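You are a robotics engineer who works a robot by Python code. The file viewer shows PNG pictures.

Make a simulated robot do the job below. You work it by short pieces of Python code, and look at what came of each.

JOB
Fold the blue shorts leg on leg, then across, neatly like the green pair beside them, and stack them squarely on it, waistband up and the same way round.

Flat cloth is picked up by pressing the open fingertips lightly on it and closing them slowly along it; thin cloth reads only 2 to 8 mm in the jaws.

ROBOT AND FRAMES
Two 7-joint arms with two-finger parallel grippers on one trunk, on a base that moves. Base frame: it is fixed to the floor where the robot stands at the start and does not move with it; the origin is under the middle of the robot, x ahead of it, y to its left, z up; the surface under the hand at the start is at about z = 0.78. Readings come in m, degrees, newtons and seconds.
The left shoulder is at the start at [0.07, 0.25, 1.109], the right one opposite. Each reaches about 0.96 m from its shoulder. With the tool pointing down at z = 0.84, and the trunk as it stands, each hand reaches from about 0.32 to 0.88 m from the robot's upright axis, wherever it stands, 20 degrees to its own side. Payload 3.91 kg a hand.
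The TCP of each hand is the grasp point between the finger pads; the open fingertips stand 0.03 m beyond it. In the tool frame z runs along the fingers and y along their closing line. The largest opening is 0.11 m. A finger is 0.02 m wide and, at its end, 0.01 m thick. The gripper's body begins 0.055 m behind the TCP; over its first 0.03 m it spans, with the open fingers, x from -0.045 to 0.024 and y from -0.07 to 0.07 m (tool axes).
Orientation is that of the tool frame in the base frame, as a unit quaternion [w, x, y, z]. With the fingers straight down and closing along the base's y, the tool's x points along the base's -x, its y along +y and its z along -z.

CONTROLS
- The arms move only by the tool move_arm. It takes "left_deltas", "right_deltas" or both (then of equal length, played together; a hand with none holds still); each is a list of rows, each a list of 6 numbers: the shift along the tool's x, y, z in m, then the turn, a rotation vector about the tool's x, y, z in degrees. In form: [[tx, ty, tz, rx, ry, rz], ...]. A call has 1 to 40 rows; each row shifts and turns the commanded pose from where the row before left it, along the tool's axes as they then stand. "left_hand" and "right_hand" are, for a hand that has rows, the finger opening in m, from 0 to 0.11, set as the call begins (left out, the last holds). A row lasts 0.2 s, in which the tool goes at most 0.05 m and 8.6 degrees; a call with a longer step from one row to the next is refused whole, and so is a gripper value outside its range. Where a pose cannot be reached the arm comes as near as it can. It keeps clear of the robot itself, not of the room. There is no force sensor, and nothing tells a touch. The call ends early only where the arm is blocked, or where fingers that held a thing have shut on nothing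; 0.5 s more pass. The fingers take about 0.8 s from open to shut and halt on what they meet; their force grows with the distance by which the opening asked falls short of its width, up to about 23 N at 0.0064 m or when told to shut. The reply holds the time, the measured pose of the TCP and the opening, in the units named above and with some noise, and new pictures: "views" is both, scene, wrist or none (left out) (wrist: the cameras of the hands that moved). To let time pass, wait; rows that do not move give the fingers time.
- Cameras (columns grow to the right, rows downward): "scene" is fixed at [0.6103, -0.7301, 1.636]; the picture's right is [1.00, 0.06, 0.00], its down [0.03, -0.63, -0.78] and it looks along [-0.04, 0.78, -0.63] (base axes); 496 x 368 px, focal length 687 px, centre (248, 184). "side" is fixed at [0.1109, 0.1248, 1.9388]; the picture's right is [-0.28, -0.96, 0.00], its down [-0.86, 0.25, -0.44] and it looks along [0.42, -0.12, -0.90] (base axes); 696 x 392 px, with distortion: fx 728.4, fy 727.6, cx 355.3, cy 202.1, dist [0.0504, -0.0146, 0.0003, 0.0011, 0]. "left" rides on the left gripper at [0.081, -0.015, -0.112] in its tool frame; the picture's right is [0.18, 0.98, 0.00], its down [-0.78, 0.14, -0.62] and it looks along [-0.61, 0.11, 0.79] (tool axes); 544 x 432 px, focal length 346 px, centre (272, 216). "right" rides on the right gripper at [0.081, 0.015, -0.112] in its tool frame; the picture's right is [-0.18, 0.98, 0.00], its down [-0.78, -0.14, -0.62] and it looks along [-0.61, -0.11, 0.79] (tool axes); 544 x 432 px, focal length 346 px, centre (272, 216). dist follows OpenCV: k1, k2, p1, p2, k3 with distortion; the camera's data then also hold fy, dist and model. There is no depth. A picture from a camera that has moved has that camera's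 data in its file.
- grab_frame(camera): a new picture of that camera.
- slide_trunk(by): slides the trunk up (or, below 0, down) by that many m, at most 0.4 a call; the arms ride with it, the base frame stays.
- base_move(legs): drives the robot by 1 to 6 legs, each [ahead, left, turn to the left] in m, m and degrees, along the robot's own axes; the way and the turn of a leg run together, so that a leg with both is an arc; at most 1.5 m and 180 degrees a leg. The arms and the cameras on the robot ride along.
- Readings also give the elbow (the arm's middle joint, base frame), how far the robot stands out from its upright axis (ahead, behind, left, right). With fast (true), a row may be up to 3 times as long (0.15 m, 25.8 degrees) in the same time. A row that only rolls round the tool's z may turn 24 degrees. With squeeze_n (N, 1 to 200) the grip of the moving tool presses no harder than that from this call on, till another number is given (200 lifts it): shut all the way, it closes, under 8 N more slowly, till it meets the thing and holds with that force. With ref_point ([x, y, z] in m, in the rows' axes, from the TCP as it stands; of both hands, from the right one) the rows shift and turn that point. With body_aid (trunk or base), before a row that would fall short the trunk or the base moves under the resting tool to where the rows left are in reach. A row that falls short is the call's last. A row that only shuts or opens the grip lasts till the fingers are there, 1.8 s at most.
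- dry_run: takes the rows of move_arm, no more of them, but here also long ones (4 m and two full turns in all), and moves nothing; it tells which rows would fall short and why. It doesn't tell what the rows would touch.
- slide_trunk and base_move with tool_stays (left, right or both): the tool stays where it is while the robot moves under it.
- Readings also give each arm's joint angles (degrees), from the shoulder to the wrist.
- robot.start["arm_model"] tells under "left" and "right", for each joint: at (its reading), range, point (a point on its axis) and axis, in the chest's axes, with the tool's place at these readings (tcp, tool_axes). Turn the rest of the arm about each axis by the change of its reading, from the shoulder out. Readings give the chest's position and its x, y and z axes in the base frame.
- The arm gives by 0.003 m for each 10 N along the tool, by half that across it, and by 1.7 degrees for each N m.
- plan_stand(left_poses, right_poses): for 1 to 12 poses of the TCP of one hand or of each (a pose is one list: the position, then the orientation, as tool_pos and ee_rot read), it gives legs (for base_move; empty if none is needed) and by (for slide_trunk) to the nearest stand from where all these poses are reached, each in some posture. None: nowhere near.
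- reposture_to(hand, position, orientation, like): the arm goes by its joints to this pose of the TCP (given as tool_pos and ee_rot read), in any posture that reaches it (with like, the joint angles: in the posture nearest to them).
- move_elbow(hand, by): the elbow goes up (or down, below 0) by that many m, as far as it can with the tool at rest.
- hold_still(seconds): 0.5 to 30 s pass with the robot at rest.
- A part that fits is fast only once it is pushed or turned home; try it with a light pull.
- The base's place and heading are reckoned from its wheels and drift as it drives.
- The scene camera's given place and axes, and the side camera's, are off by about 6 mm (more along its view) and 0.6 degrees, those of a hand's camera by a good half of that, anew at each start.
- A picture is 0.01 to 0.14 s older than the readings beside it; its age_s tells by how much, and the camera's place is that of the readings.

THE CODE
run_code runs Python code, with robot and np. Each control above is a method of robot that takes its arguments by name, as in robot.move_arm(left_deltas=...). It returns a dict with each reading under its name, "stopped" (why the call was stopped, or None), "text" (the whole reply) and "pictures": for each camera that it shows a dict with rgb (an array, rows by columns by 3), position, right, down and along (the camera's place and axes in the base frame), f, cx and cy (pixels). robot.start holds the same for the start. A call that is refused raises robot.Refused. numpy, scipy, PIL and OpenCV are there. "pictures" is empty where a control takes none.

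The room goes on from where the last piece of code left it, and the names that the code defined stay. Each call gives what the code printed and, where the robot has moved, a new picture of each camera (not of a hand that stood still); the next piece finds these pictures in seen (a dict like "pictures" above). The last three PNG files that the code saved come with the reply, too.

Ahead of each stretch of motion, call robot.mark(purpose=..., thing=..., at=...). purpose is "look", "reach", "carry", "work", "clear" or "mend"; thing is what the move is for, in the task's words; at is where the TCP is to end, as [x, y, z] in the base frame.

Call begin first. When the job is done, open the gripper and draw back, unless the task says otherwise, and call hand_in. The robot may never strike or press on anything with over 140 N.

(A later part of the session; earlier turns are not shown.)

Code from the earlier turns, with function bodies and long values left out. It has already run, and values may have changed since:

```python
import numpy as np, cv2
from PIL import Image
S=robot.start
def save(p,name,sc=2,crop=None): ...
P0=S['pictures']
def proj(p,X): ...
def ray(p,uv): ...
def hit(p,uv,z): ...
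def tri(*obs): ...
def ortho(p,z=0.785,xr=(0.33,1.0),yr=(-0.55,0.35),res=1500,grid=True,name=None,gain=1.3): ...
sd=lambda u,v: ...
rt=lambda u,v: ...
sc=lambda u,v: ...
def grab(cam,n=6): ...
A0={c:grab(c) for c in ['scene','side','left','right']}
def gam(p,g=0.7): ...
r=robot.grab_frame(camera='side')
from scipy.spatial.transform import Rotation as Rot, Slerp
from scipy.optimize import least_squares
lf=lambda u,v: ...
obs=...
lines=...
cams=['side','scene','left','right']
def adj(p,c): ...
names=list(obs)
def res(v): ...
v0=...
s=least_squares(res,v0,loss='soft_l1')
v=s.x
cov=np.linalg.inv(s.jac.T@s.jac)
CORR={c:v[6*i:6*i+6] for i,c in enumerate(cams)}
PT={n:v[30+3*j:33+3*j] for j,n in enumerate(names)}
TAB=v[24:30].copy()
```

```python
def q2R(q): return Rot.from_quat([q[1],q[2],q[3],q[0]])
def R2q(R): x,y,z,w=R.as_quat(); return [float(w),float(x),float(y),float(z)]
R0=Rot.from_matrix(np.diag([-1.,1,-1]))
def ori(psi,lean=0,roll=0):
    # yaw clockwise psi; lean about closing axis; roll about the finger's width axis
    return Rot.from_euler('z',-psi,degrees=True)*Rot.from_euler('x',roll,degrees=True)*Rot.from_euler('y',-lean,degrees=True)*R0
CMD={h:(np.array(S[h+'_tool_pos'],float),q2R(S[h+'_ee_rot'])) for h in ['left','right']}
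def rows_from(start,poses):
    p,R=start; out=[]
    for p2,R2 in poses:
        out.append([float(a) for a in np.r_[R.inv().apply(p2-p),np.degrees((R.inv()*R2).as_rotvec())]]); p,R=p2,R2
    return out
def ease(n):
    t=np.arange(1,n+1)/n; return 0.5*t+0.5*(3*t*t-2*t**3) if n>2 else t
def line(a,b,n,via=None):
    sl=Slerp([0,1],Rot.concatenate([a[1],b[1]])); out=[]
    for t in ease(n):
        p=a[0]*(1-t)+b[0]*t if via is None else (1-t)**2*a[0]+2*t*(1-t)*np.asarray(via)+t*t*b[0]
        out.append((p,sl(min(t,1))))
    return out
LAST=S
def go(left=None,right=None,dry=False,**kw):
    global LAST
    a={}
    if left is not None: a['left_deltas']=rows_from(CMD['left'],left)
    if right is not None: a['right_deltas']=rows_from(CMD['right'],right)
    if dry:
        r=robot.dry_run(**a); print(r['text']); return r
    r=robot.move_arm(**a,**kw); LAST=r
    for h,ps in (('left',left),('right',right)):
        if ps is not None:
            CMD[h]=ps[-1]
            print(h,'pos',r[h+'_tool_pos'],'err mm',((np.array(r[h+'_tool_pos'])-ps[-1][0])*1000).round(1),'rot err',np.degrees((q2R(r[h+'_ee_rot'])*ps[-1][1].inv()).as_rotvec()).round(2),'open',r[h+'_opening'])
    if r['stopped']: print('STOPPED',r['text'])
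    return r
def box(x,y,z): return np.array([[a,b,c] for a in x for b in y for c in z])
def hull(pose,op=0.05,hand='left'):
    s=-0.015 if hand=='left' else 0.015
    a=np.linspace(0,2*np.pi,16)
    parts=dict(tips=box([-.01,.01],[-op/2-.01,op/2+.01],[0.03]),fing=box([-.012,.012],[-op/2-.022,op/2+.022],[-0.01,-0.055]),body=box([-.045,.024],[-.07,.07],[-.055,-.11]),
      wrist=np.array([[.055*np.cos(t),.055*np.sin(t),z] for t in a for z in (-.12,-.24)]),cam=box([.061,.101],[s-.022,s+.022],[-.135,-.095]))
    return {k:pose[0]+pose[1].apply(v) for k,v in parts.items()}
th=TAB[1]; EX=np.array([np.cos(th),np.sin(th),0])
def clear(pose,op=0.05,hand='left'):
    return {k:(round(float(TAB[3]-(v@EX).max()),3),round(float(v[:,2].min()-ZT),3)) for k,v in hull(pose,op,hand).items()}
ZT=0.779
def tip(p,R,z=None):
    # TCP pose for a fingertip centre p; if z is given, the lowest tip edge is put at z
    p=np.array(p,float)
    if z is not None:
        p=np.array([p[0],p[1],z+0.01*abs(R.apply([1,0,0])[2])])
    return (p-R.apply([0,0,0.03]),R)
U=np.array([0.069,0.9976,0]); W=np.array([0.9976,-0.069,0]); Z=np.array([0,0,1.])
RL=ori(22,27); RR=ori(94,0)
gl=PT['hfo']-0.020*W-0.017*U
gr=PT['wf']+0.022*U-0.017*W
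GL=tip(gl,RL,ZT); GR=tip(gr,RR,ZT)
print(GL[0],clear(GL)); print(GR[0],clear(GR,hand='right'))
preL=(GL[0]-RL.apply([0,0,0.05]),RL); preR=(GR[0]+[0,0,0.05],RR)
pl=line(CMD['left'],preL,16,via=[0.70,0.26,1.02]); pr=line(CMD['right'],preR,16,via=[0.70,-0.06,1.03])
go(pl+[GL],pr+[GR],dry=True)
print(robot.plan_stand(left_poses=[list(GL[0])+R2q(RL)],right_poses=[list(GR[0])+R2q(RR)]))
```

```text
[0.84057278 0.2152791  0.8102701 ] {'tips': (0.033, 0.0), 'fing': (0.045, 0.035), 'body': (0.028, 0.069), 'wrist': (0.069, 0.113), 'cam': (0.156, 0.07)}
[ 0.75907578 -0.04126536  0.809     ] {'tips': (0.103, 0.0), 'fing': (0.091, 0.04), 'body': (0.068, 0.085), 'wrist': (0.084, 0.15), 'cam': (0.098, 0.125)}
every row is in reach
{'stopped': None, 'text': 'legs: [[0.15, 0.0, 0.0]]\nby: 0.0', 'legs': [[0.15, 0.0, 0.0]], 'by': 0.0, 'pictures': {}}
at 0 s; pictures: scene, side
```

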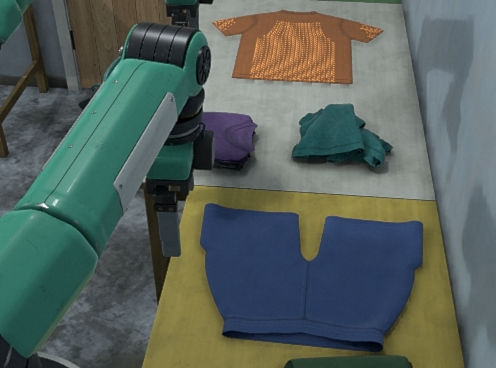

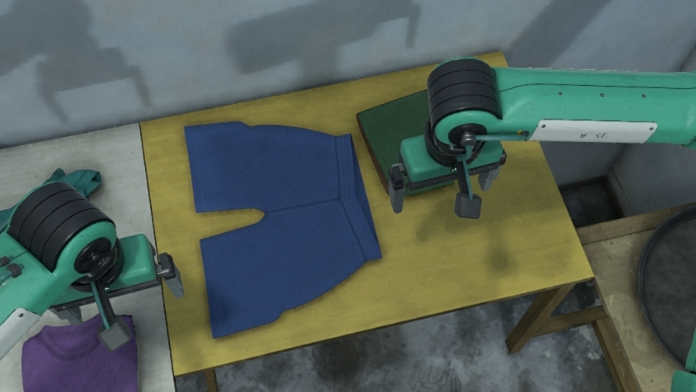

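```python
AX0=np.array([0.6515,-0.0575,ZT])
def uw(p): d=np.asarray(p)-AX0; return round(float(d@U),4),round(float(d@W),4)
for n in names: print(n,uw(PT[n]))
def foldpath(t0,Ra,Rb,n,flat=0.9,zend=0.025,over=0.0,th_end=180):
    u,w=uw(t0); sl=Slerp([0,1],Rot.concatenate([Ra,Rb])); out=[]
    for t in ease(n):
        a=np.radians(th_end*t)
        p=AX0+u*U+(w*np.cos(a)-over*t)*W+Z*((t0[2]-ZT)*(1-t)+flat*w*np.sin(a)+zend*t)
        out.append(tip(p,sl(min(1,t))))
    return out
RLe=ori(100,20,35); RRe=ori(94,0,40)
tl=gl-0.024*RL.apply([0,1,0]); tl[2]=ZT+0.004; tr=gr-0.022*W; tr[2]=ZT
fl=foldpath(tl,RL,RLe,20); fr=foldpath(tr,RR,RRe,20)
go(pl[3::4]+[GL]+fl,pr[3::4]+[GR]+fr,dry=True)
for i in (0,2,4,7,10,13,16,19):
    a=np.vstack(list(hull(fl[i],0.0).values()));b=np.vstack(list(hull(fr[i],0,'right').values()))
    print(i,fl[i][0].round(3),fr[i][0].round(3),'wall',round(TAB[3]-(a@EX).max(),3),'gap y',round(a[:,1].min()-b[:,1].max(),3))
print(clear(fl[-1],0.03),clear(fr[-1],0.03,'right'))
```

```text
crotch (0.1796, 0.0006)
seam (0.048, 0.002)
wn (-0.0016, -0.1231)
wf (0.0016, 0.1232)
hno (0.2944, -0.2032)
hni (0.2966, -0.0255)
hfi (0.2966, 0.0252)
hfo (0.298, 0.2027)
notchn (0.1779, -0.1809)
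notchf (0.1786, 0.1814)
every row is in reach
0 [0.831 0.193 0.824] [ 0.736 -0.04   0.817] wall 0.036 gap y 0.061
2 [0.821 0.194 0.863] [ 0.73  -0.039  0.836] wall 0.043 gap y 0.06
4 [0.796 0.197 0.907] [ 0.716 -0.038  0.859] wall 0.066 gap y 0.062
7 [0.721 0.203 0.962] [ 0.677 -0.036  0.887] wall 0.141 gap y 0.071
10 [0.62  0.211 0.974] [ 0.625 -0.032  0.895] wall 0.245 gap y 0.087
13 [0.534 0.219 0.937] [ 0.58  -0.029  0.879] wall 0.34 gap y 0.107
16 [0.489 0.223 0.876] [ 0.556 -0.027  0.85 ] wall 0.382 gap y 0.123
19 [0.48  0.225 0.827] [ 0.55  -0.027  0.827] wall 0.389 gap y 0.118
{'tips': (0.389, 0.008), 'fing': (0.398, 0.031), 'body': (0.389, 0.044), 'wrist': (0.437, 0.106), 'cam': (0.435, 0.072)} {'tips': (0.309, 0.009), 'fing': (0.326, 0.032), 'body': (0.329, 0.045), 'wrist': (0.383, 0.105), 'cam': (0.377, 0.116)}
at 0 s; pictures: scene, side
```

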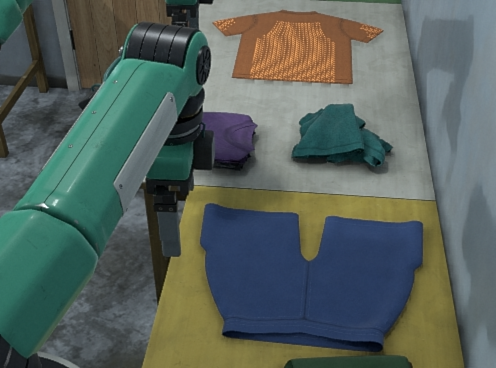

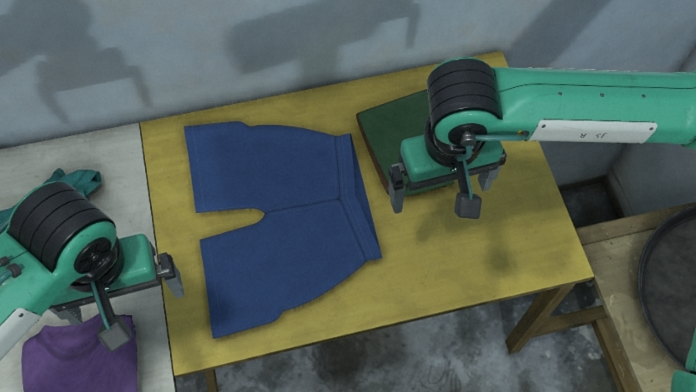

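```python
robot.mark(purpose='reach',thing='far leg of the blue shorts: hem corner and waistband corner',at=[float(a) for a in GL[0]])
r=go(pl,pr,left_hand=0.05,right_hand=0.046)
print(r['text'])
B0={c:grab(c,4) for c in ['scene','side','left','right']}
def draw(p,pts,col=(255,0,0),sc=2,crop=None,name=None,g=0.7):
    im=cv2.resize(gam(p,g),None,fx=sc,fy=sc,interpolation=cv2.INTER_CUBIC)
    for X in pts:
        u=(proj(p,X)+0.5)*sc-0.5; cv2.circle(im,(int(u[0]),int(u[1])),3,col,-1)
    if crop: im=im[crop[1]*sc:crop[3]*sc,crop[0]*sc:crop[2]*sc]
    if name: Image.fromarray(np.ascontiguousarray(im)).save(name)
    return im
def pads(pose,op): return list(pose[0]+pose[1].apply(box([-.01,.01],[-op/2,op/2],[0.03])))
def meas(h,r=None):
    r=r or LAST; return (np.array(r[h+'_tool_pos']),q2R(r[h+'_ee_rot']))
draw(adj(B0['left'],CORR['left']),pads(GL,0.05)+pads(meas('left'),0.05)+[PT['hfo']],name='l.png')
draw(adj(B0['right'],CORR['right']),pads(GR,0.046)+pads(meas('right'),0.046)+[PT['wf']],name='r.png');
```

```text
left pos [0.8184, 0.2235, 0.8559] err mm [-1.1 -0.3  1.1] rot err [ 0.05 -0.12 -0.04] open 0.0497
right pos [0.7585, -0.0413, 0.8604] err mm [-0.6 -0.   1.4] rot err [-0.09 -0.24  0.03] open 0.0457
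clock: 4.5
left_tool_pos: [0.8184, 0.2235, 0.8559]
left_ee_rot: [0.23, 0.186, 0.954, -0.044]
left_opening: 0.0497
left_joint angles: [93.3, 30.5, -109.8, 66.0, 92.9, -48.0, 15.1]
left_elbow: [0.424, 0.437, 1.1241]
right_tool_pos: [0.7585, -0.0413, 0.8604]
right_ee_rot: [0.002, 0.731, 0.682, 0.001]
right_opening: 0.0457
right_joint angles: [91.3, 6.1, -104.3, 49.6, -80.0, 79.8, -43.5]
right_elbow: [0.47, -0.2741, 1.1138]
left joints allow a turn about the tool's z of: [180.0, -160.0]
right joints allow a turn about the tool's z of: [220.0, -120.0]
trunk travel left (down, up): [-0.544, 0.396]
robot x, y, heading: [-0.003, 0.0016, -0.2]
stands out: [0.85, 0.29, 0.52, 0.36]
chest position: [0.0056, 0.0006, 1.11]
chest axes: [[1.0, 0.0, -0.0051], [0.0, 1.0, -0.0008], [0.0051, 0.0008, 1.0]]
at 4 s; pictures: scene, right, left, side, l.png, r.png
```

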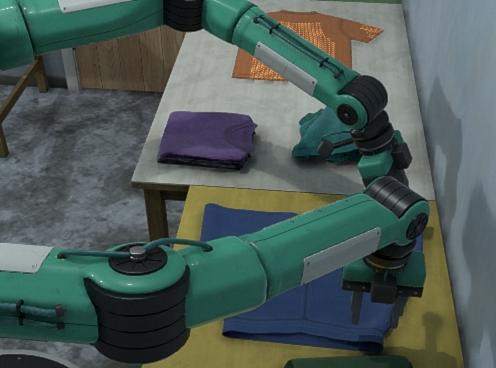

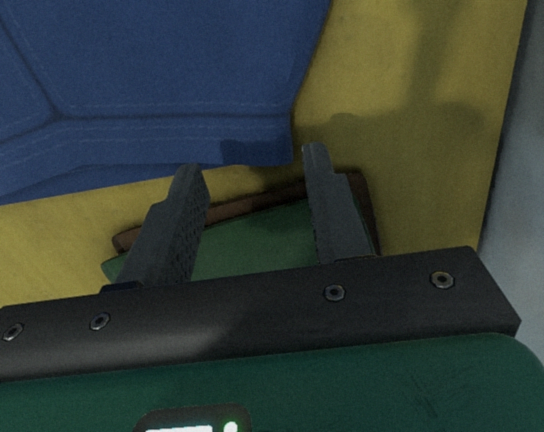

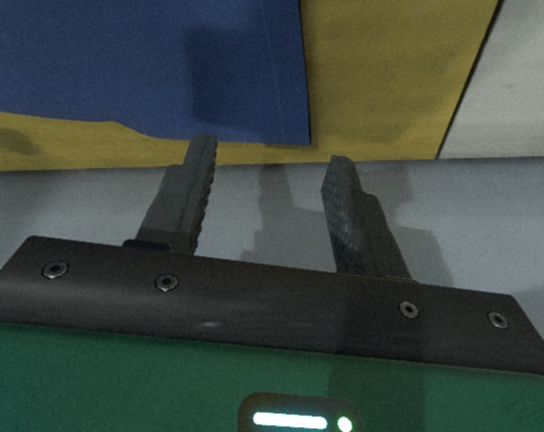

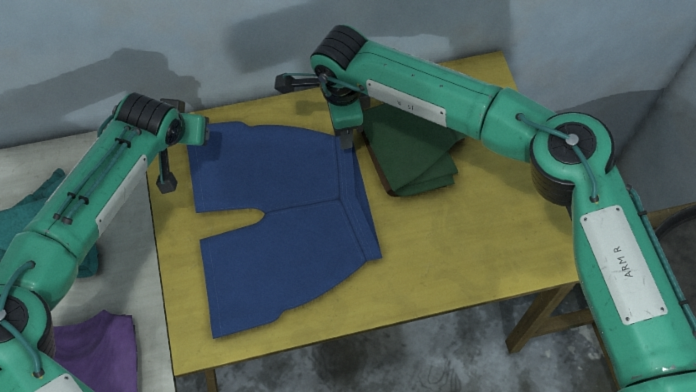

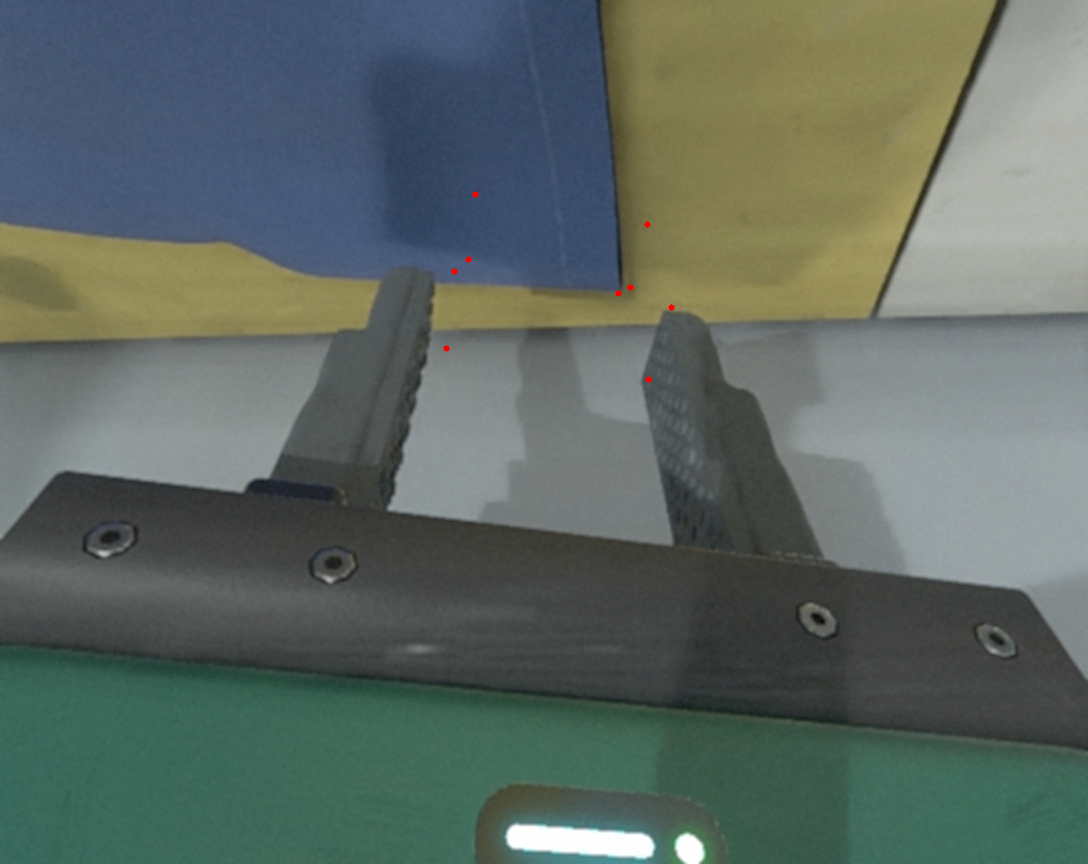

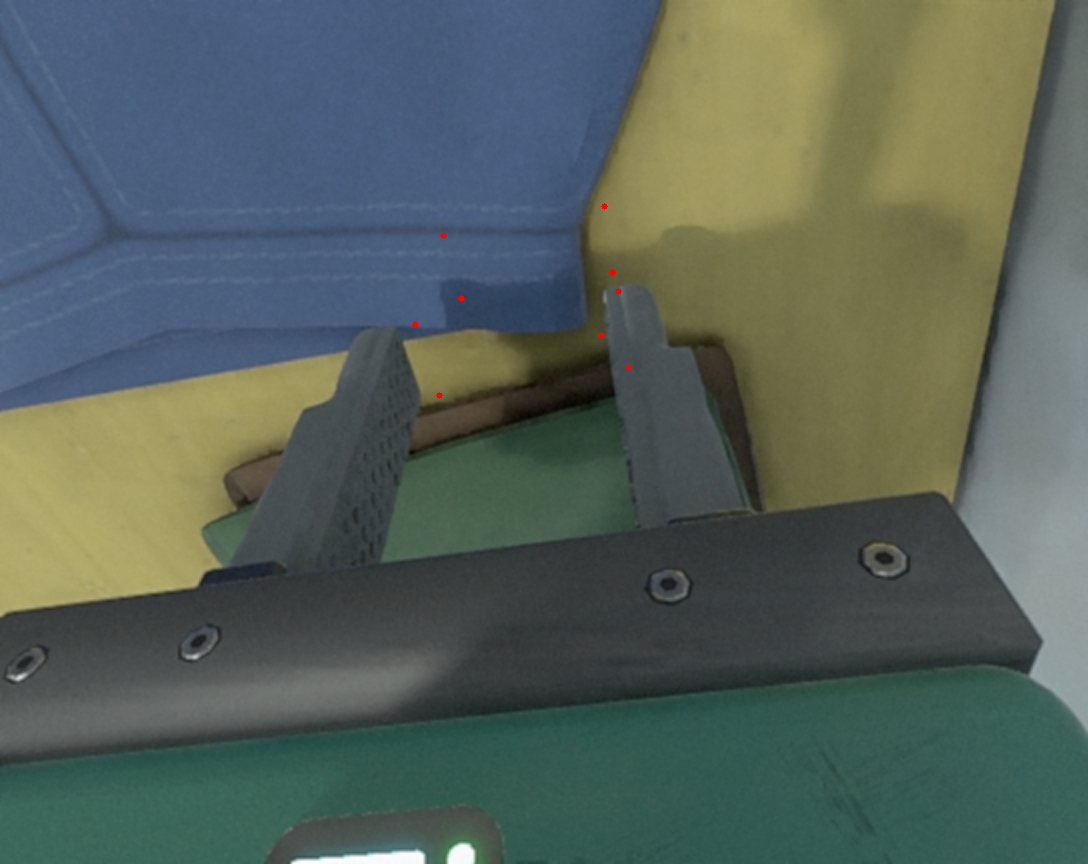

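```python
GL=(GL[0]+0.002*RL.apply([0,1,0]),RL); GR=(GR[0]-0.001*U,RR)
up=lambda P,d:(P[0]+np.array([0,0,d]),P[1])
r=go(line(CMD['left'],up(GL,0.004),5),line(CMD['right'],up(GR,0.004),5))
B1={c:grab(c,4) for c in ['left','right']}
r=go([up(GL,0.0)],[up(GR,0.0)])
save(gam(B0['side']),'s.png',5,(330,70,520,230))
```

```text
left pos [0.841, 0.2168, 0.8158] err mm [-0.3 -0.3  1.5] rot err [ 0.1  -0.02 -0.16] open 0.0497
right pos [0.7585, -0.0422, 0.8149] err mm [-0.5  0.1  1.9] rot err [-0.01 -0.16  0.03] open 0.0457
left pos [0.8409, 0.2168, 0.8116] err mm [-0.4 -0.3  1.3] rot err [ 0.05 -0.12 -0.04] open 0.0497
right pos [0.7589, -0.0423, 0.814] err mm [-0.1 -0.   5. ] rot err [ 0.16 -0.01 -0.13] open 0.0457
at 7 s; pictures: scene, right, left, side, s.png
```

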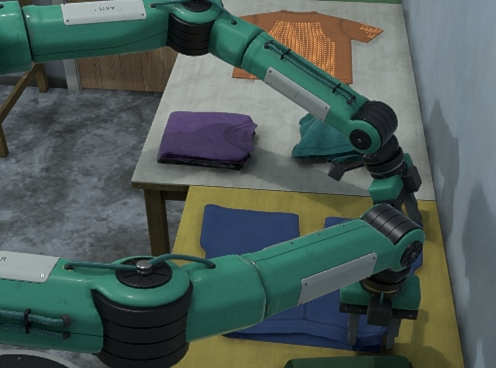

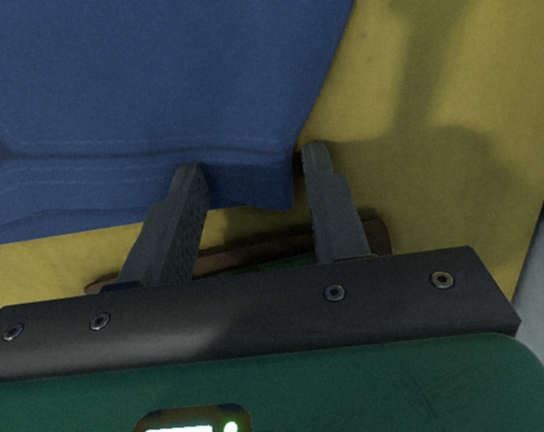

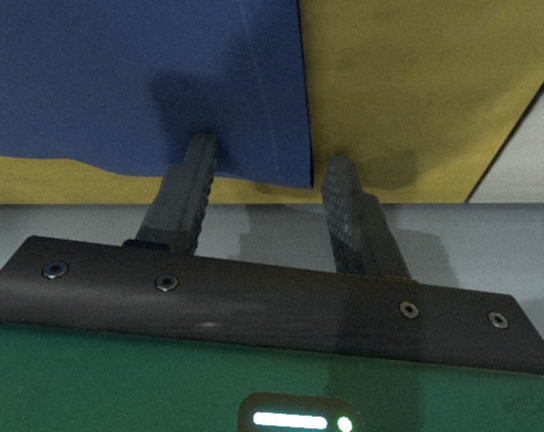

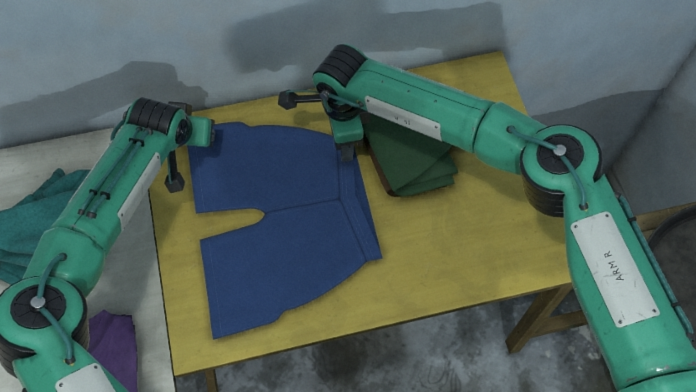

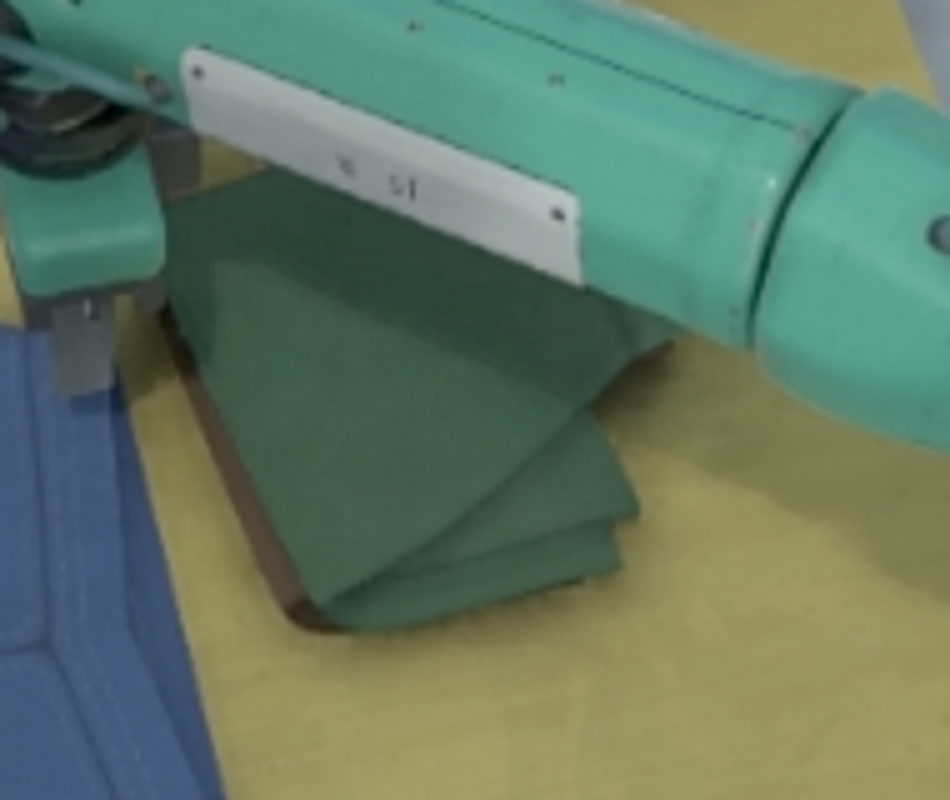

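```python
r=go([up(GL,-0.003)],[up(GR,0.002)])
e=r['left_tool_pos'][2]-CMD['left'][0][2]
if e<0.0022:
    r=go([up(GL,-0.0055)])
B2={c:grab(c,4) for c in ['left','right']}
save(gam(B2['left']),'l.png',4,(140,60,420,260));save(gam(B2['right']),'r.png',4,(120,80,400,280))
```

```text
left pos [0.841, 0.2166, 0.8109] err mm [-0.3 -0.5  3.6] rot err [-0.06 -0.1  -0.07] open 0.0497
right pos [0.759, -0.0423, 0.8142] err mm [-0.  -0.   3.2] rot err [0.01 0.16 0.03] open 0.0457
at 7 s; pictures: scene, side, l.png, r.png
```

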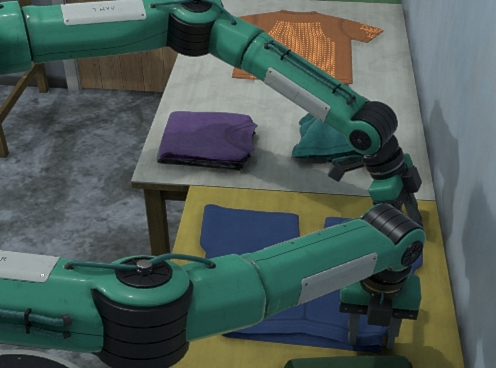

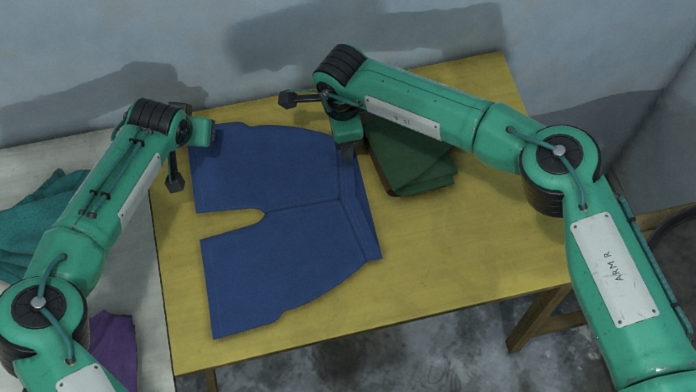

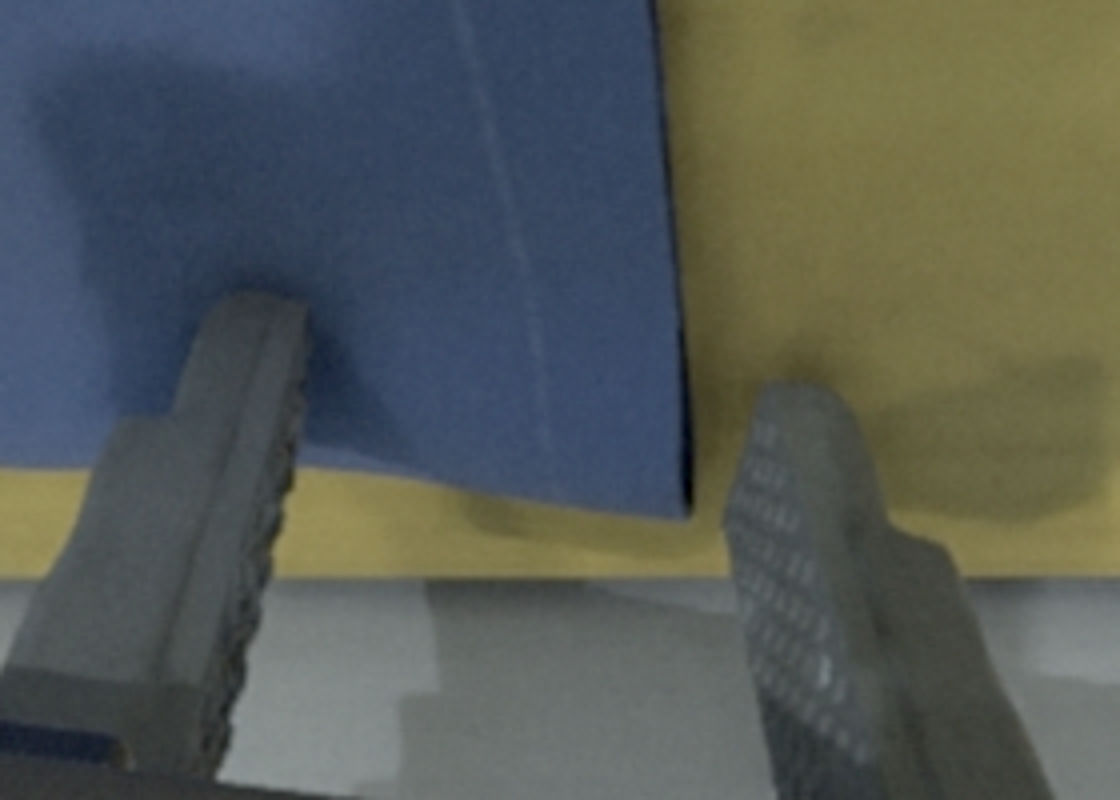

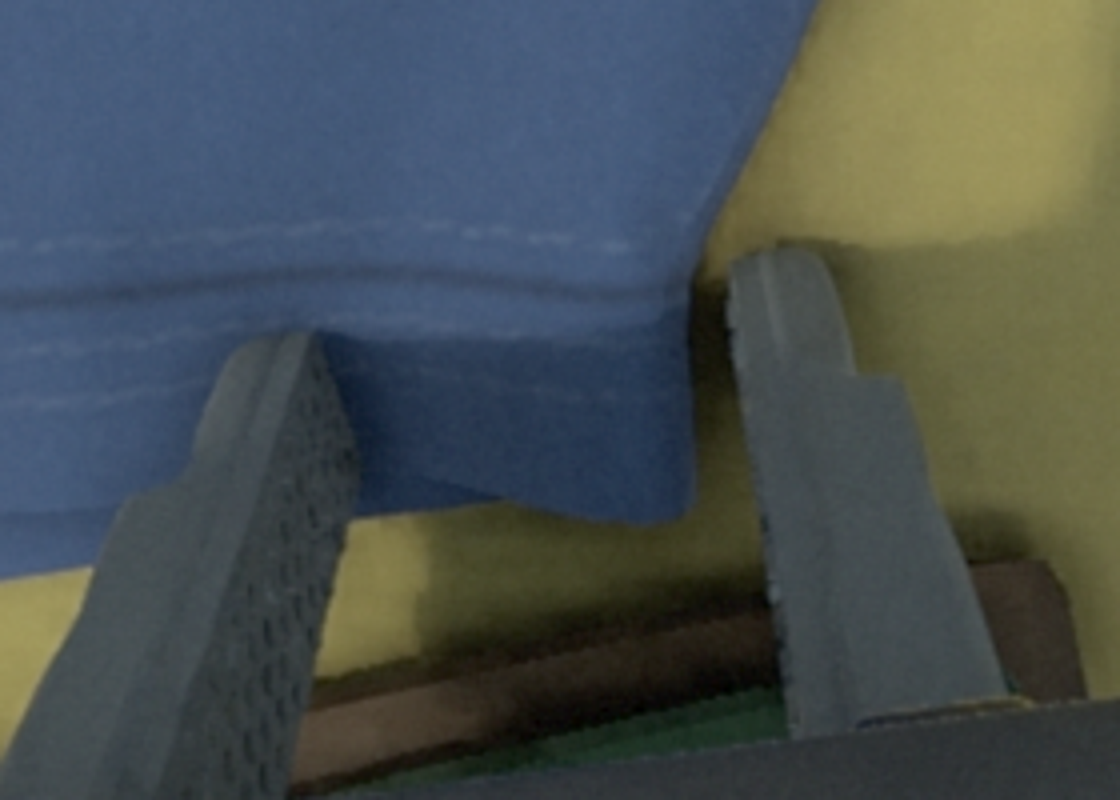

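```python
def shift(h,d): return (CMD[h][0]+np.asarray(d),CMD[h][1])
dL=RL.apply([0,1,0]); dR=RR.apply([0,1,0])
for ol,orr,sl_,sr_ in ((0.036,0.033,0.006,0.006),(0.022,0.020,0.006,0.006)):
    r=go([shift('left',-sl_*dL+[0,0,0.0003])],[shift('right',-sr_*dR)],left_hand=ol,right_hand=orr)
B2={c:grab(c,3) for c in ['left','right']}
save(gam(B2['left']),'l.png',4,(140,60,420,260));save(gam(B2['right']),'r.png',4,(120,80,400,280))
```

```text
left pos [0.838, 0.2109, 0.8108] err mm [-1.1 -0.7  3.2] rot err [-0.28 -0.06 -0.12] open 0.0356
right pos [0.753, -0.0419, 0.8146] err mm [-0.  -0.1  3.6] rot err [0.01 0.16 0.03] open 0.0328
left pos [0.8361, 0.2049, 0.8111] err mm [-0.7 -1.1  3.2] rot err [-0.03 -0.1  -0.18] open 0.0202
right pos [0.7465, -0.041, 0.8147] err mm [-0.5  0.4  3.7] rot err [ 0.08 -0.08  0.11] open 0.0187
at 9 s; pictures: scene, right, left, side, l.png, r.png
```

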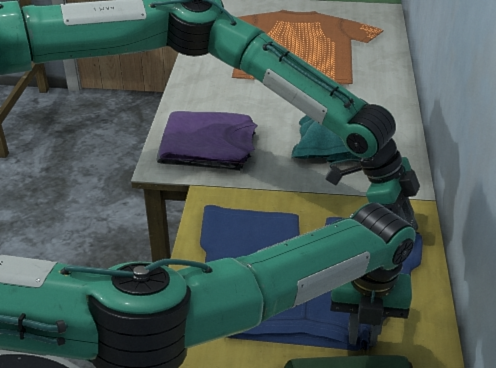

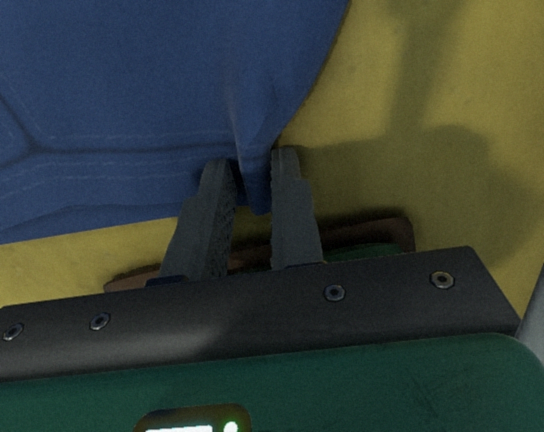

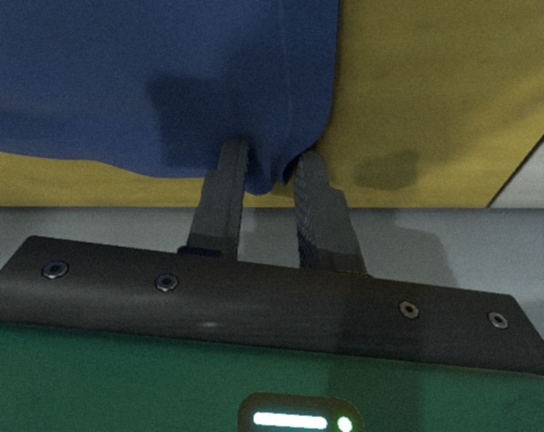

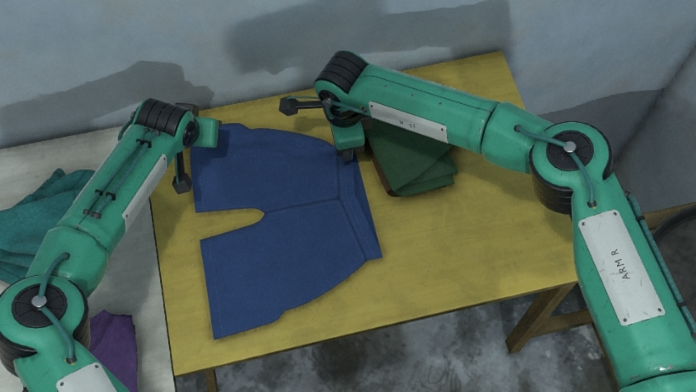

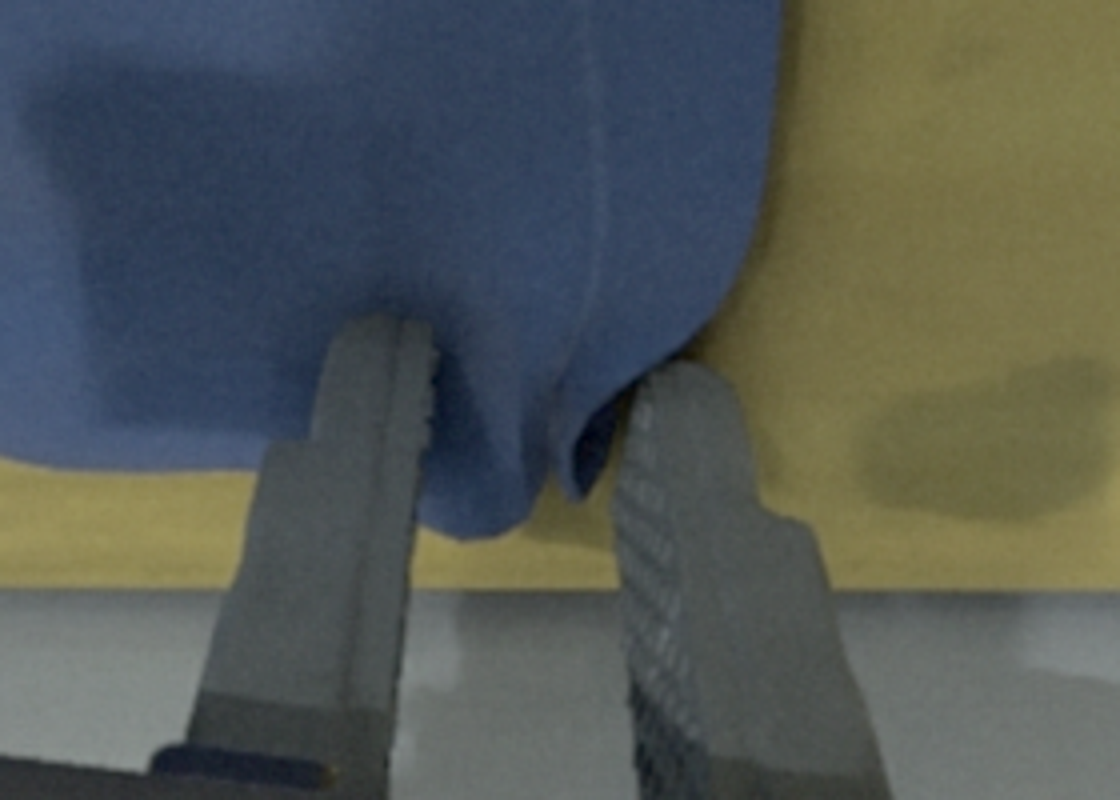

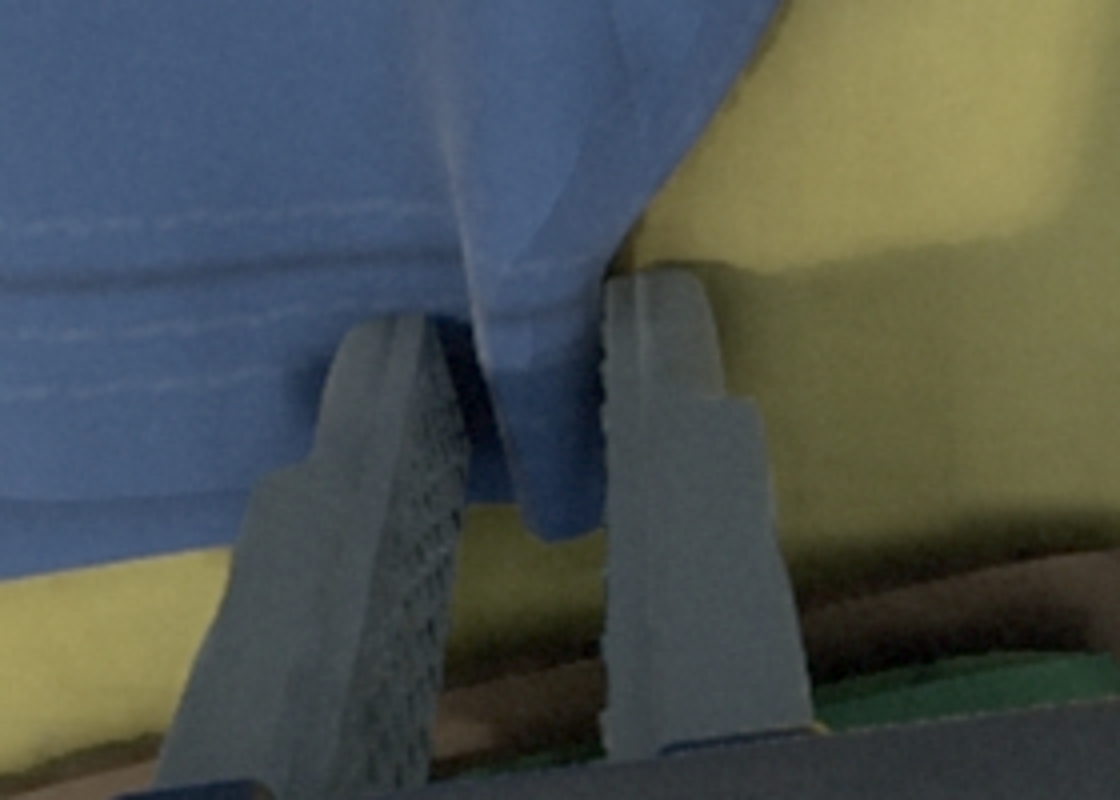

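```python
a=shift('left',-0.005*dL); b=shift('right',-0.005*dR)
r=go([a,a],[b,b],left_hand=0.0,right_hand=0.0)
B2={c:grab(c,3) for c in ['left','right']}
save(gam(B2['left']),'l.png',4,(140,60,420,260));save(gam(B2['right']),'r.png',4,(120,80,400,280))
```

```text
left pos [0.8336, 0.1996, 0.8122] err mm [-1.4 -1.8  4.3] rot err [-0.07 -0.32 -0.17] open 0.005
right pos [0.7417, -0.0406, 0.8149] err mm [-0.3  0.5  3.9] rot err [ 0.32 -0.17  0.19] open 0.005
at 10 s; pictures: scene, right, left, side, l.png, r.png
```

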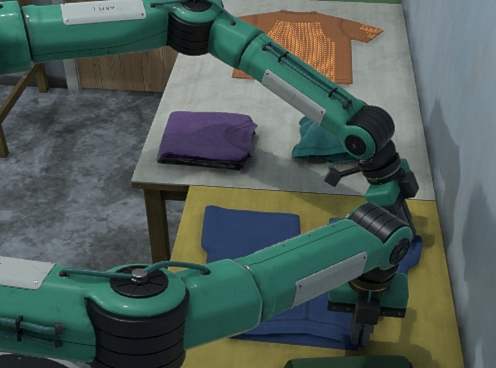

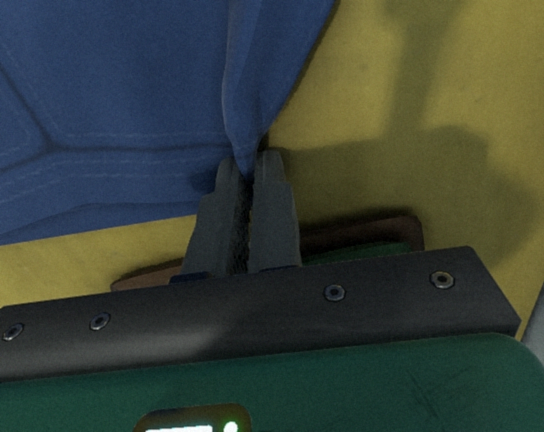

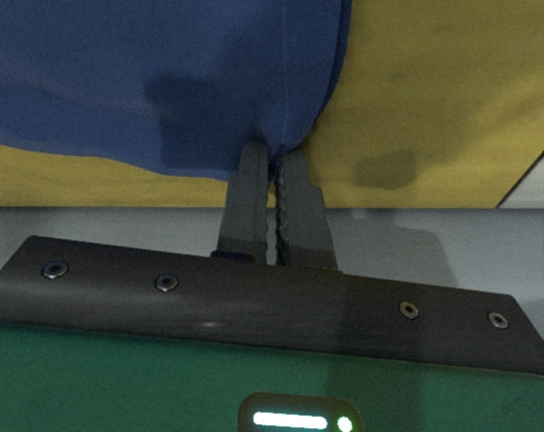

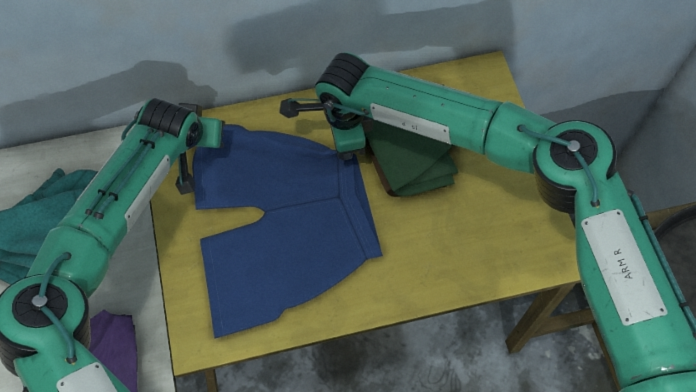

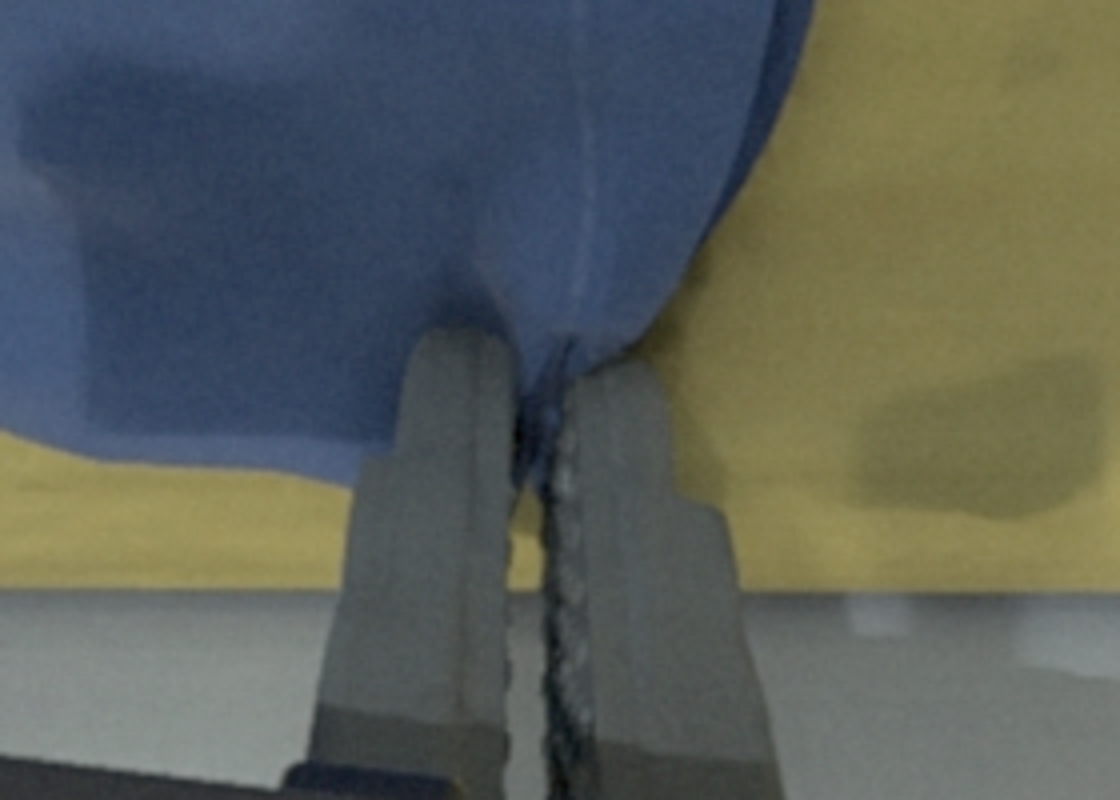

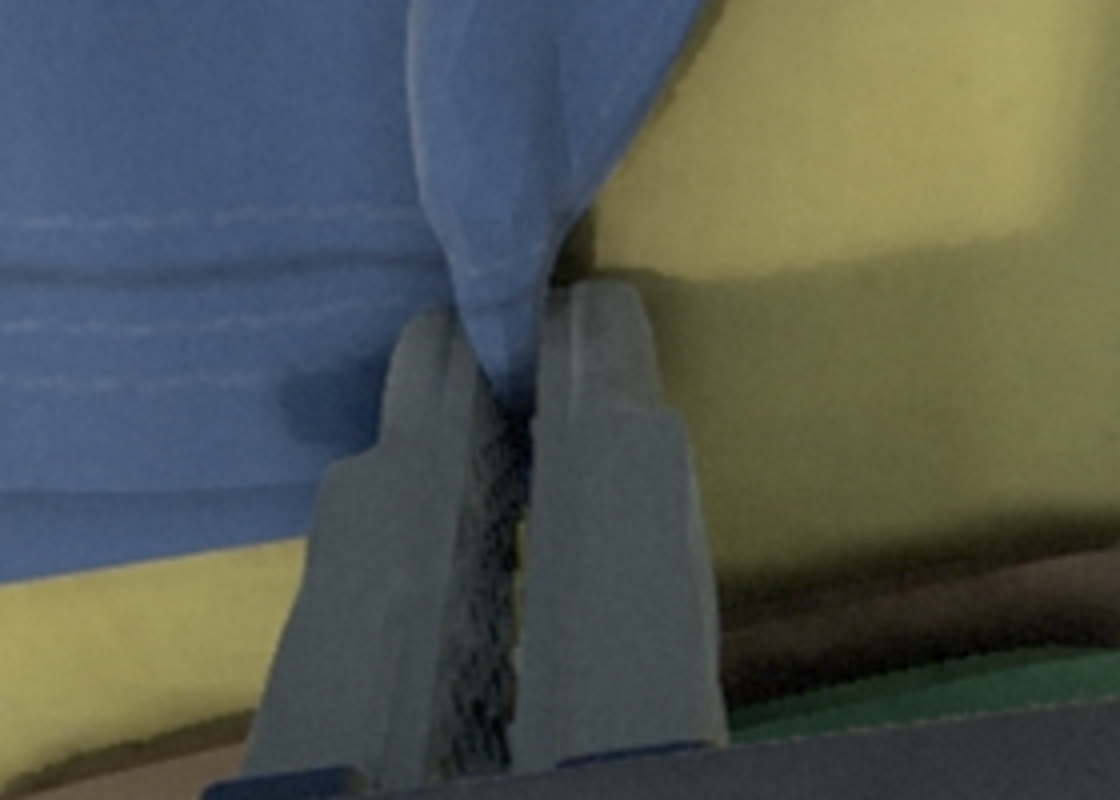

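```python
def tipof(P): return P[0]+P[1].apply([0,0,0.03])
tl=tipof(meas('left')); tr=tipof(meas('right')); print(uw(tl),tl,uw(tr),tr)
fl=foldpath(tl,RL,RLe,26,flat=0.85,zend=0.028); fr=foldpath(tr,RR,RRe,26,flat=0.85,zend=0.028)
robot.mark(purpose='work',thing='fold the blue shorts leg on leg',at=[float(a) for a in fl[-1][0]])
r=go(fl[:18],fr[:18])
def look(n=3):
    return {c:adj(grab(c,n),CORR[c]) for c in ['scene','side','left','right']}
V=look()
save(gam(V['side']),'s.png',4,(140,110,440,380));save(gam(V['scene']),'c.png',4,(130,130,440,368))
```

```text
(0.2648, 0.177) [0.84636286 0.19442599 0.78554781] (0.0233, 0.0889) [ 0.74179047 -0.04043316  0.7849006 ]
left pos [0.5354, 0.2233, 0.9384] err mm [-1.3 -2.1  1.6] rot err [-0.03 -0.3  -0.03] open 0.0043
right pos [0.5779, -0.0283, 0.8853] err mm [-1.2  0.8  1.9] rot err [0.42 0.04 0.17] open 0.0047
at 15 s; pictures: scene, right, left, side, s.png, c.png
```

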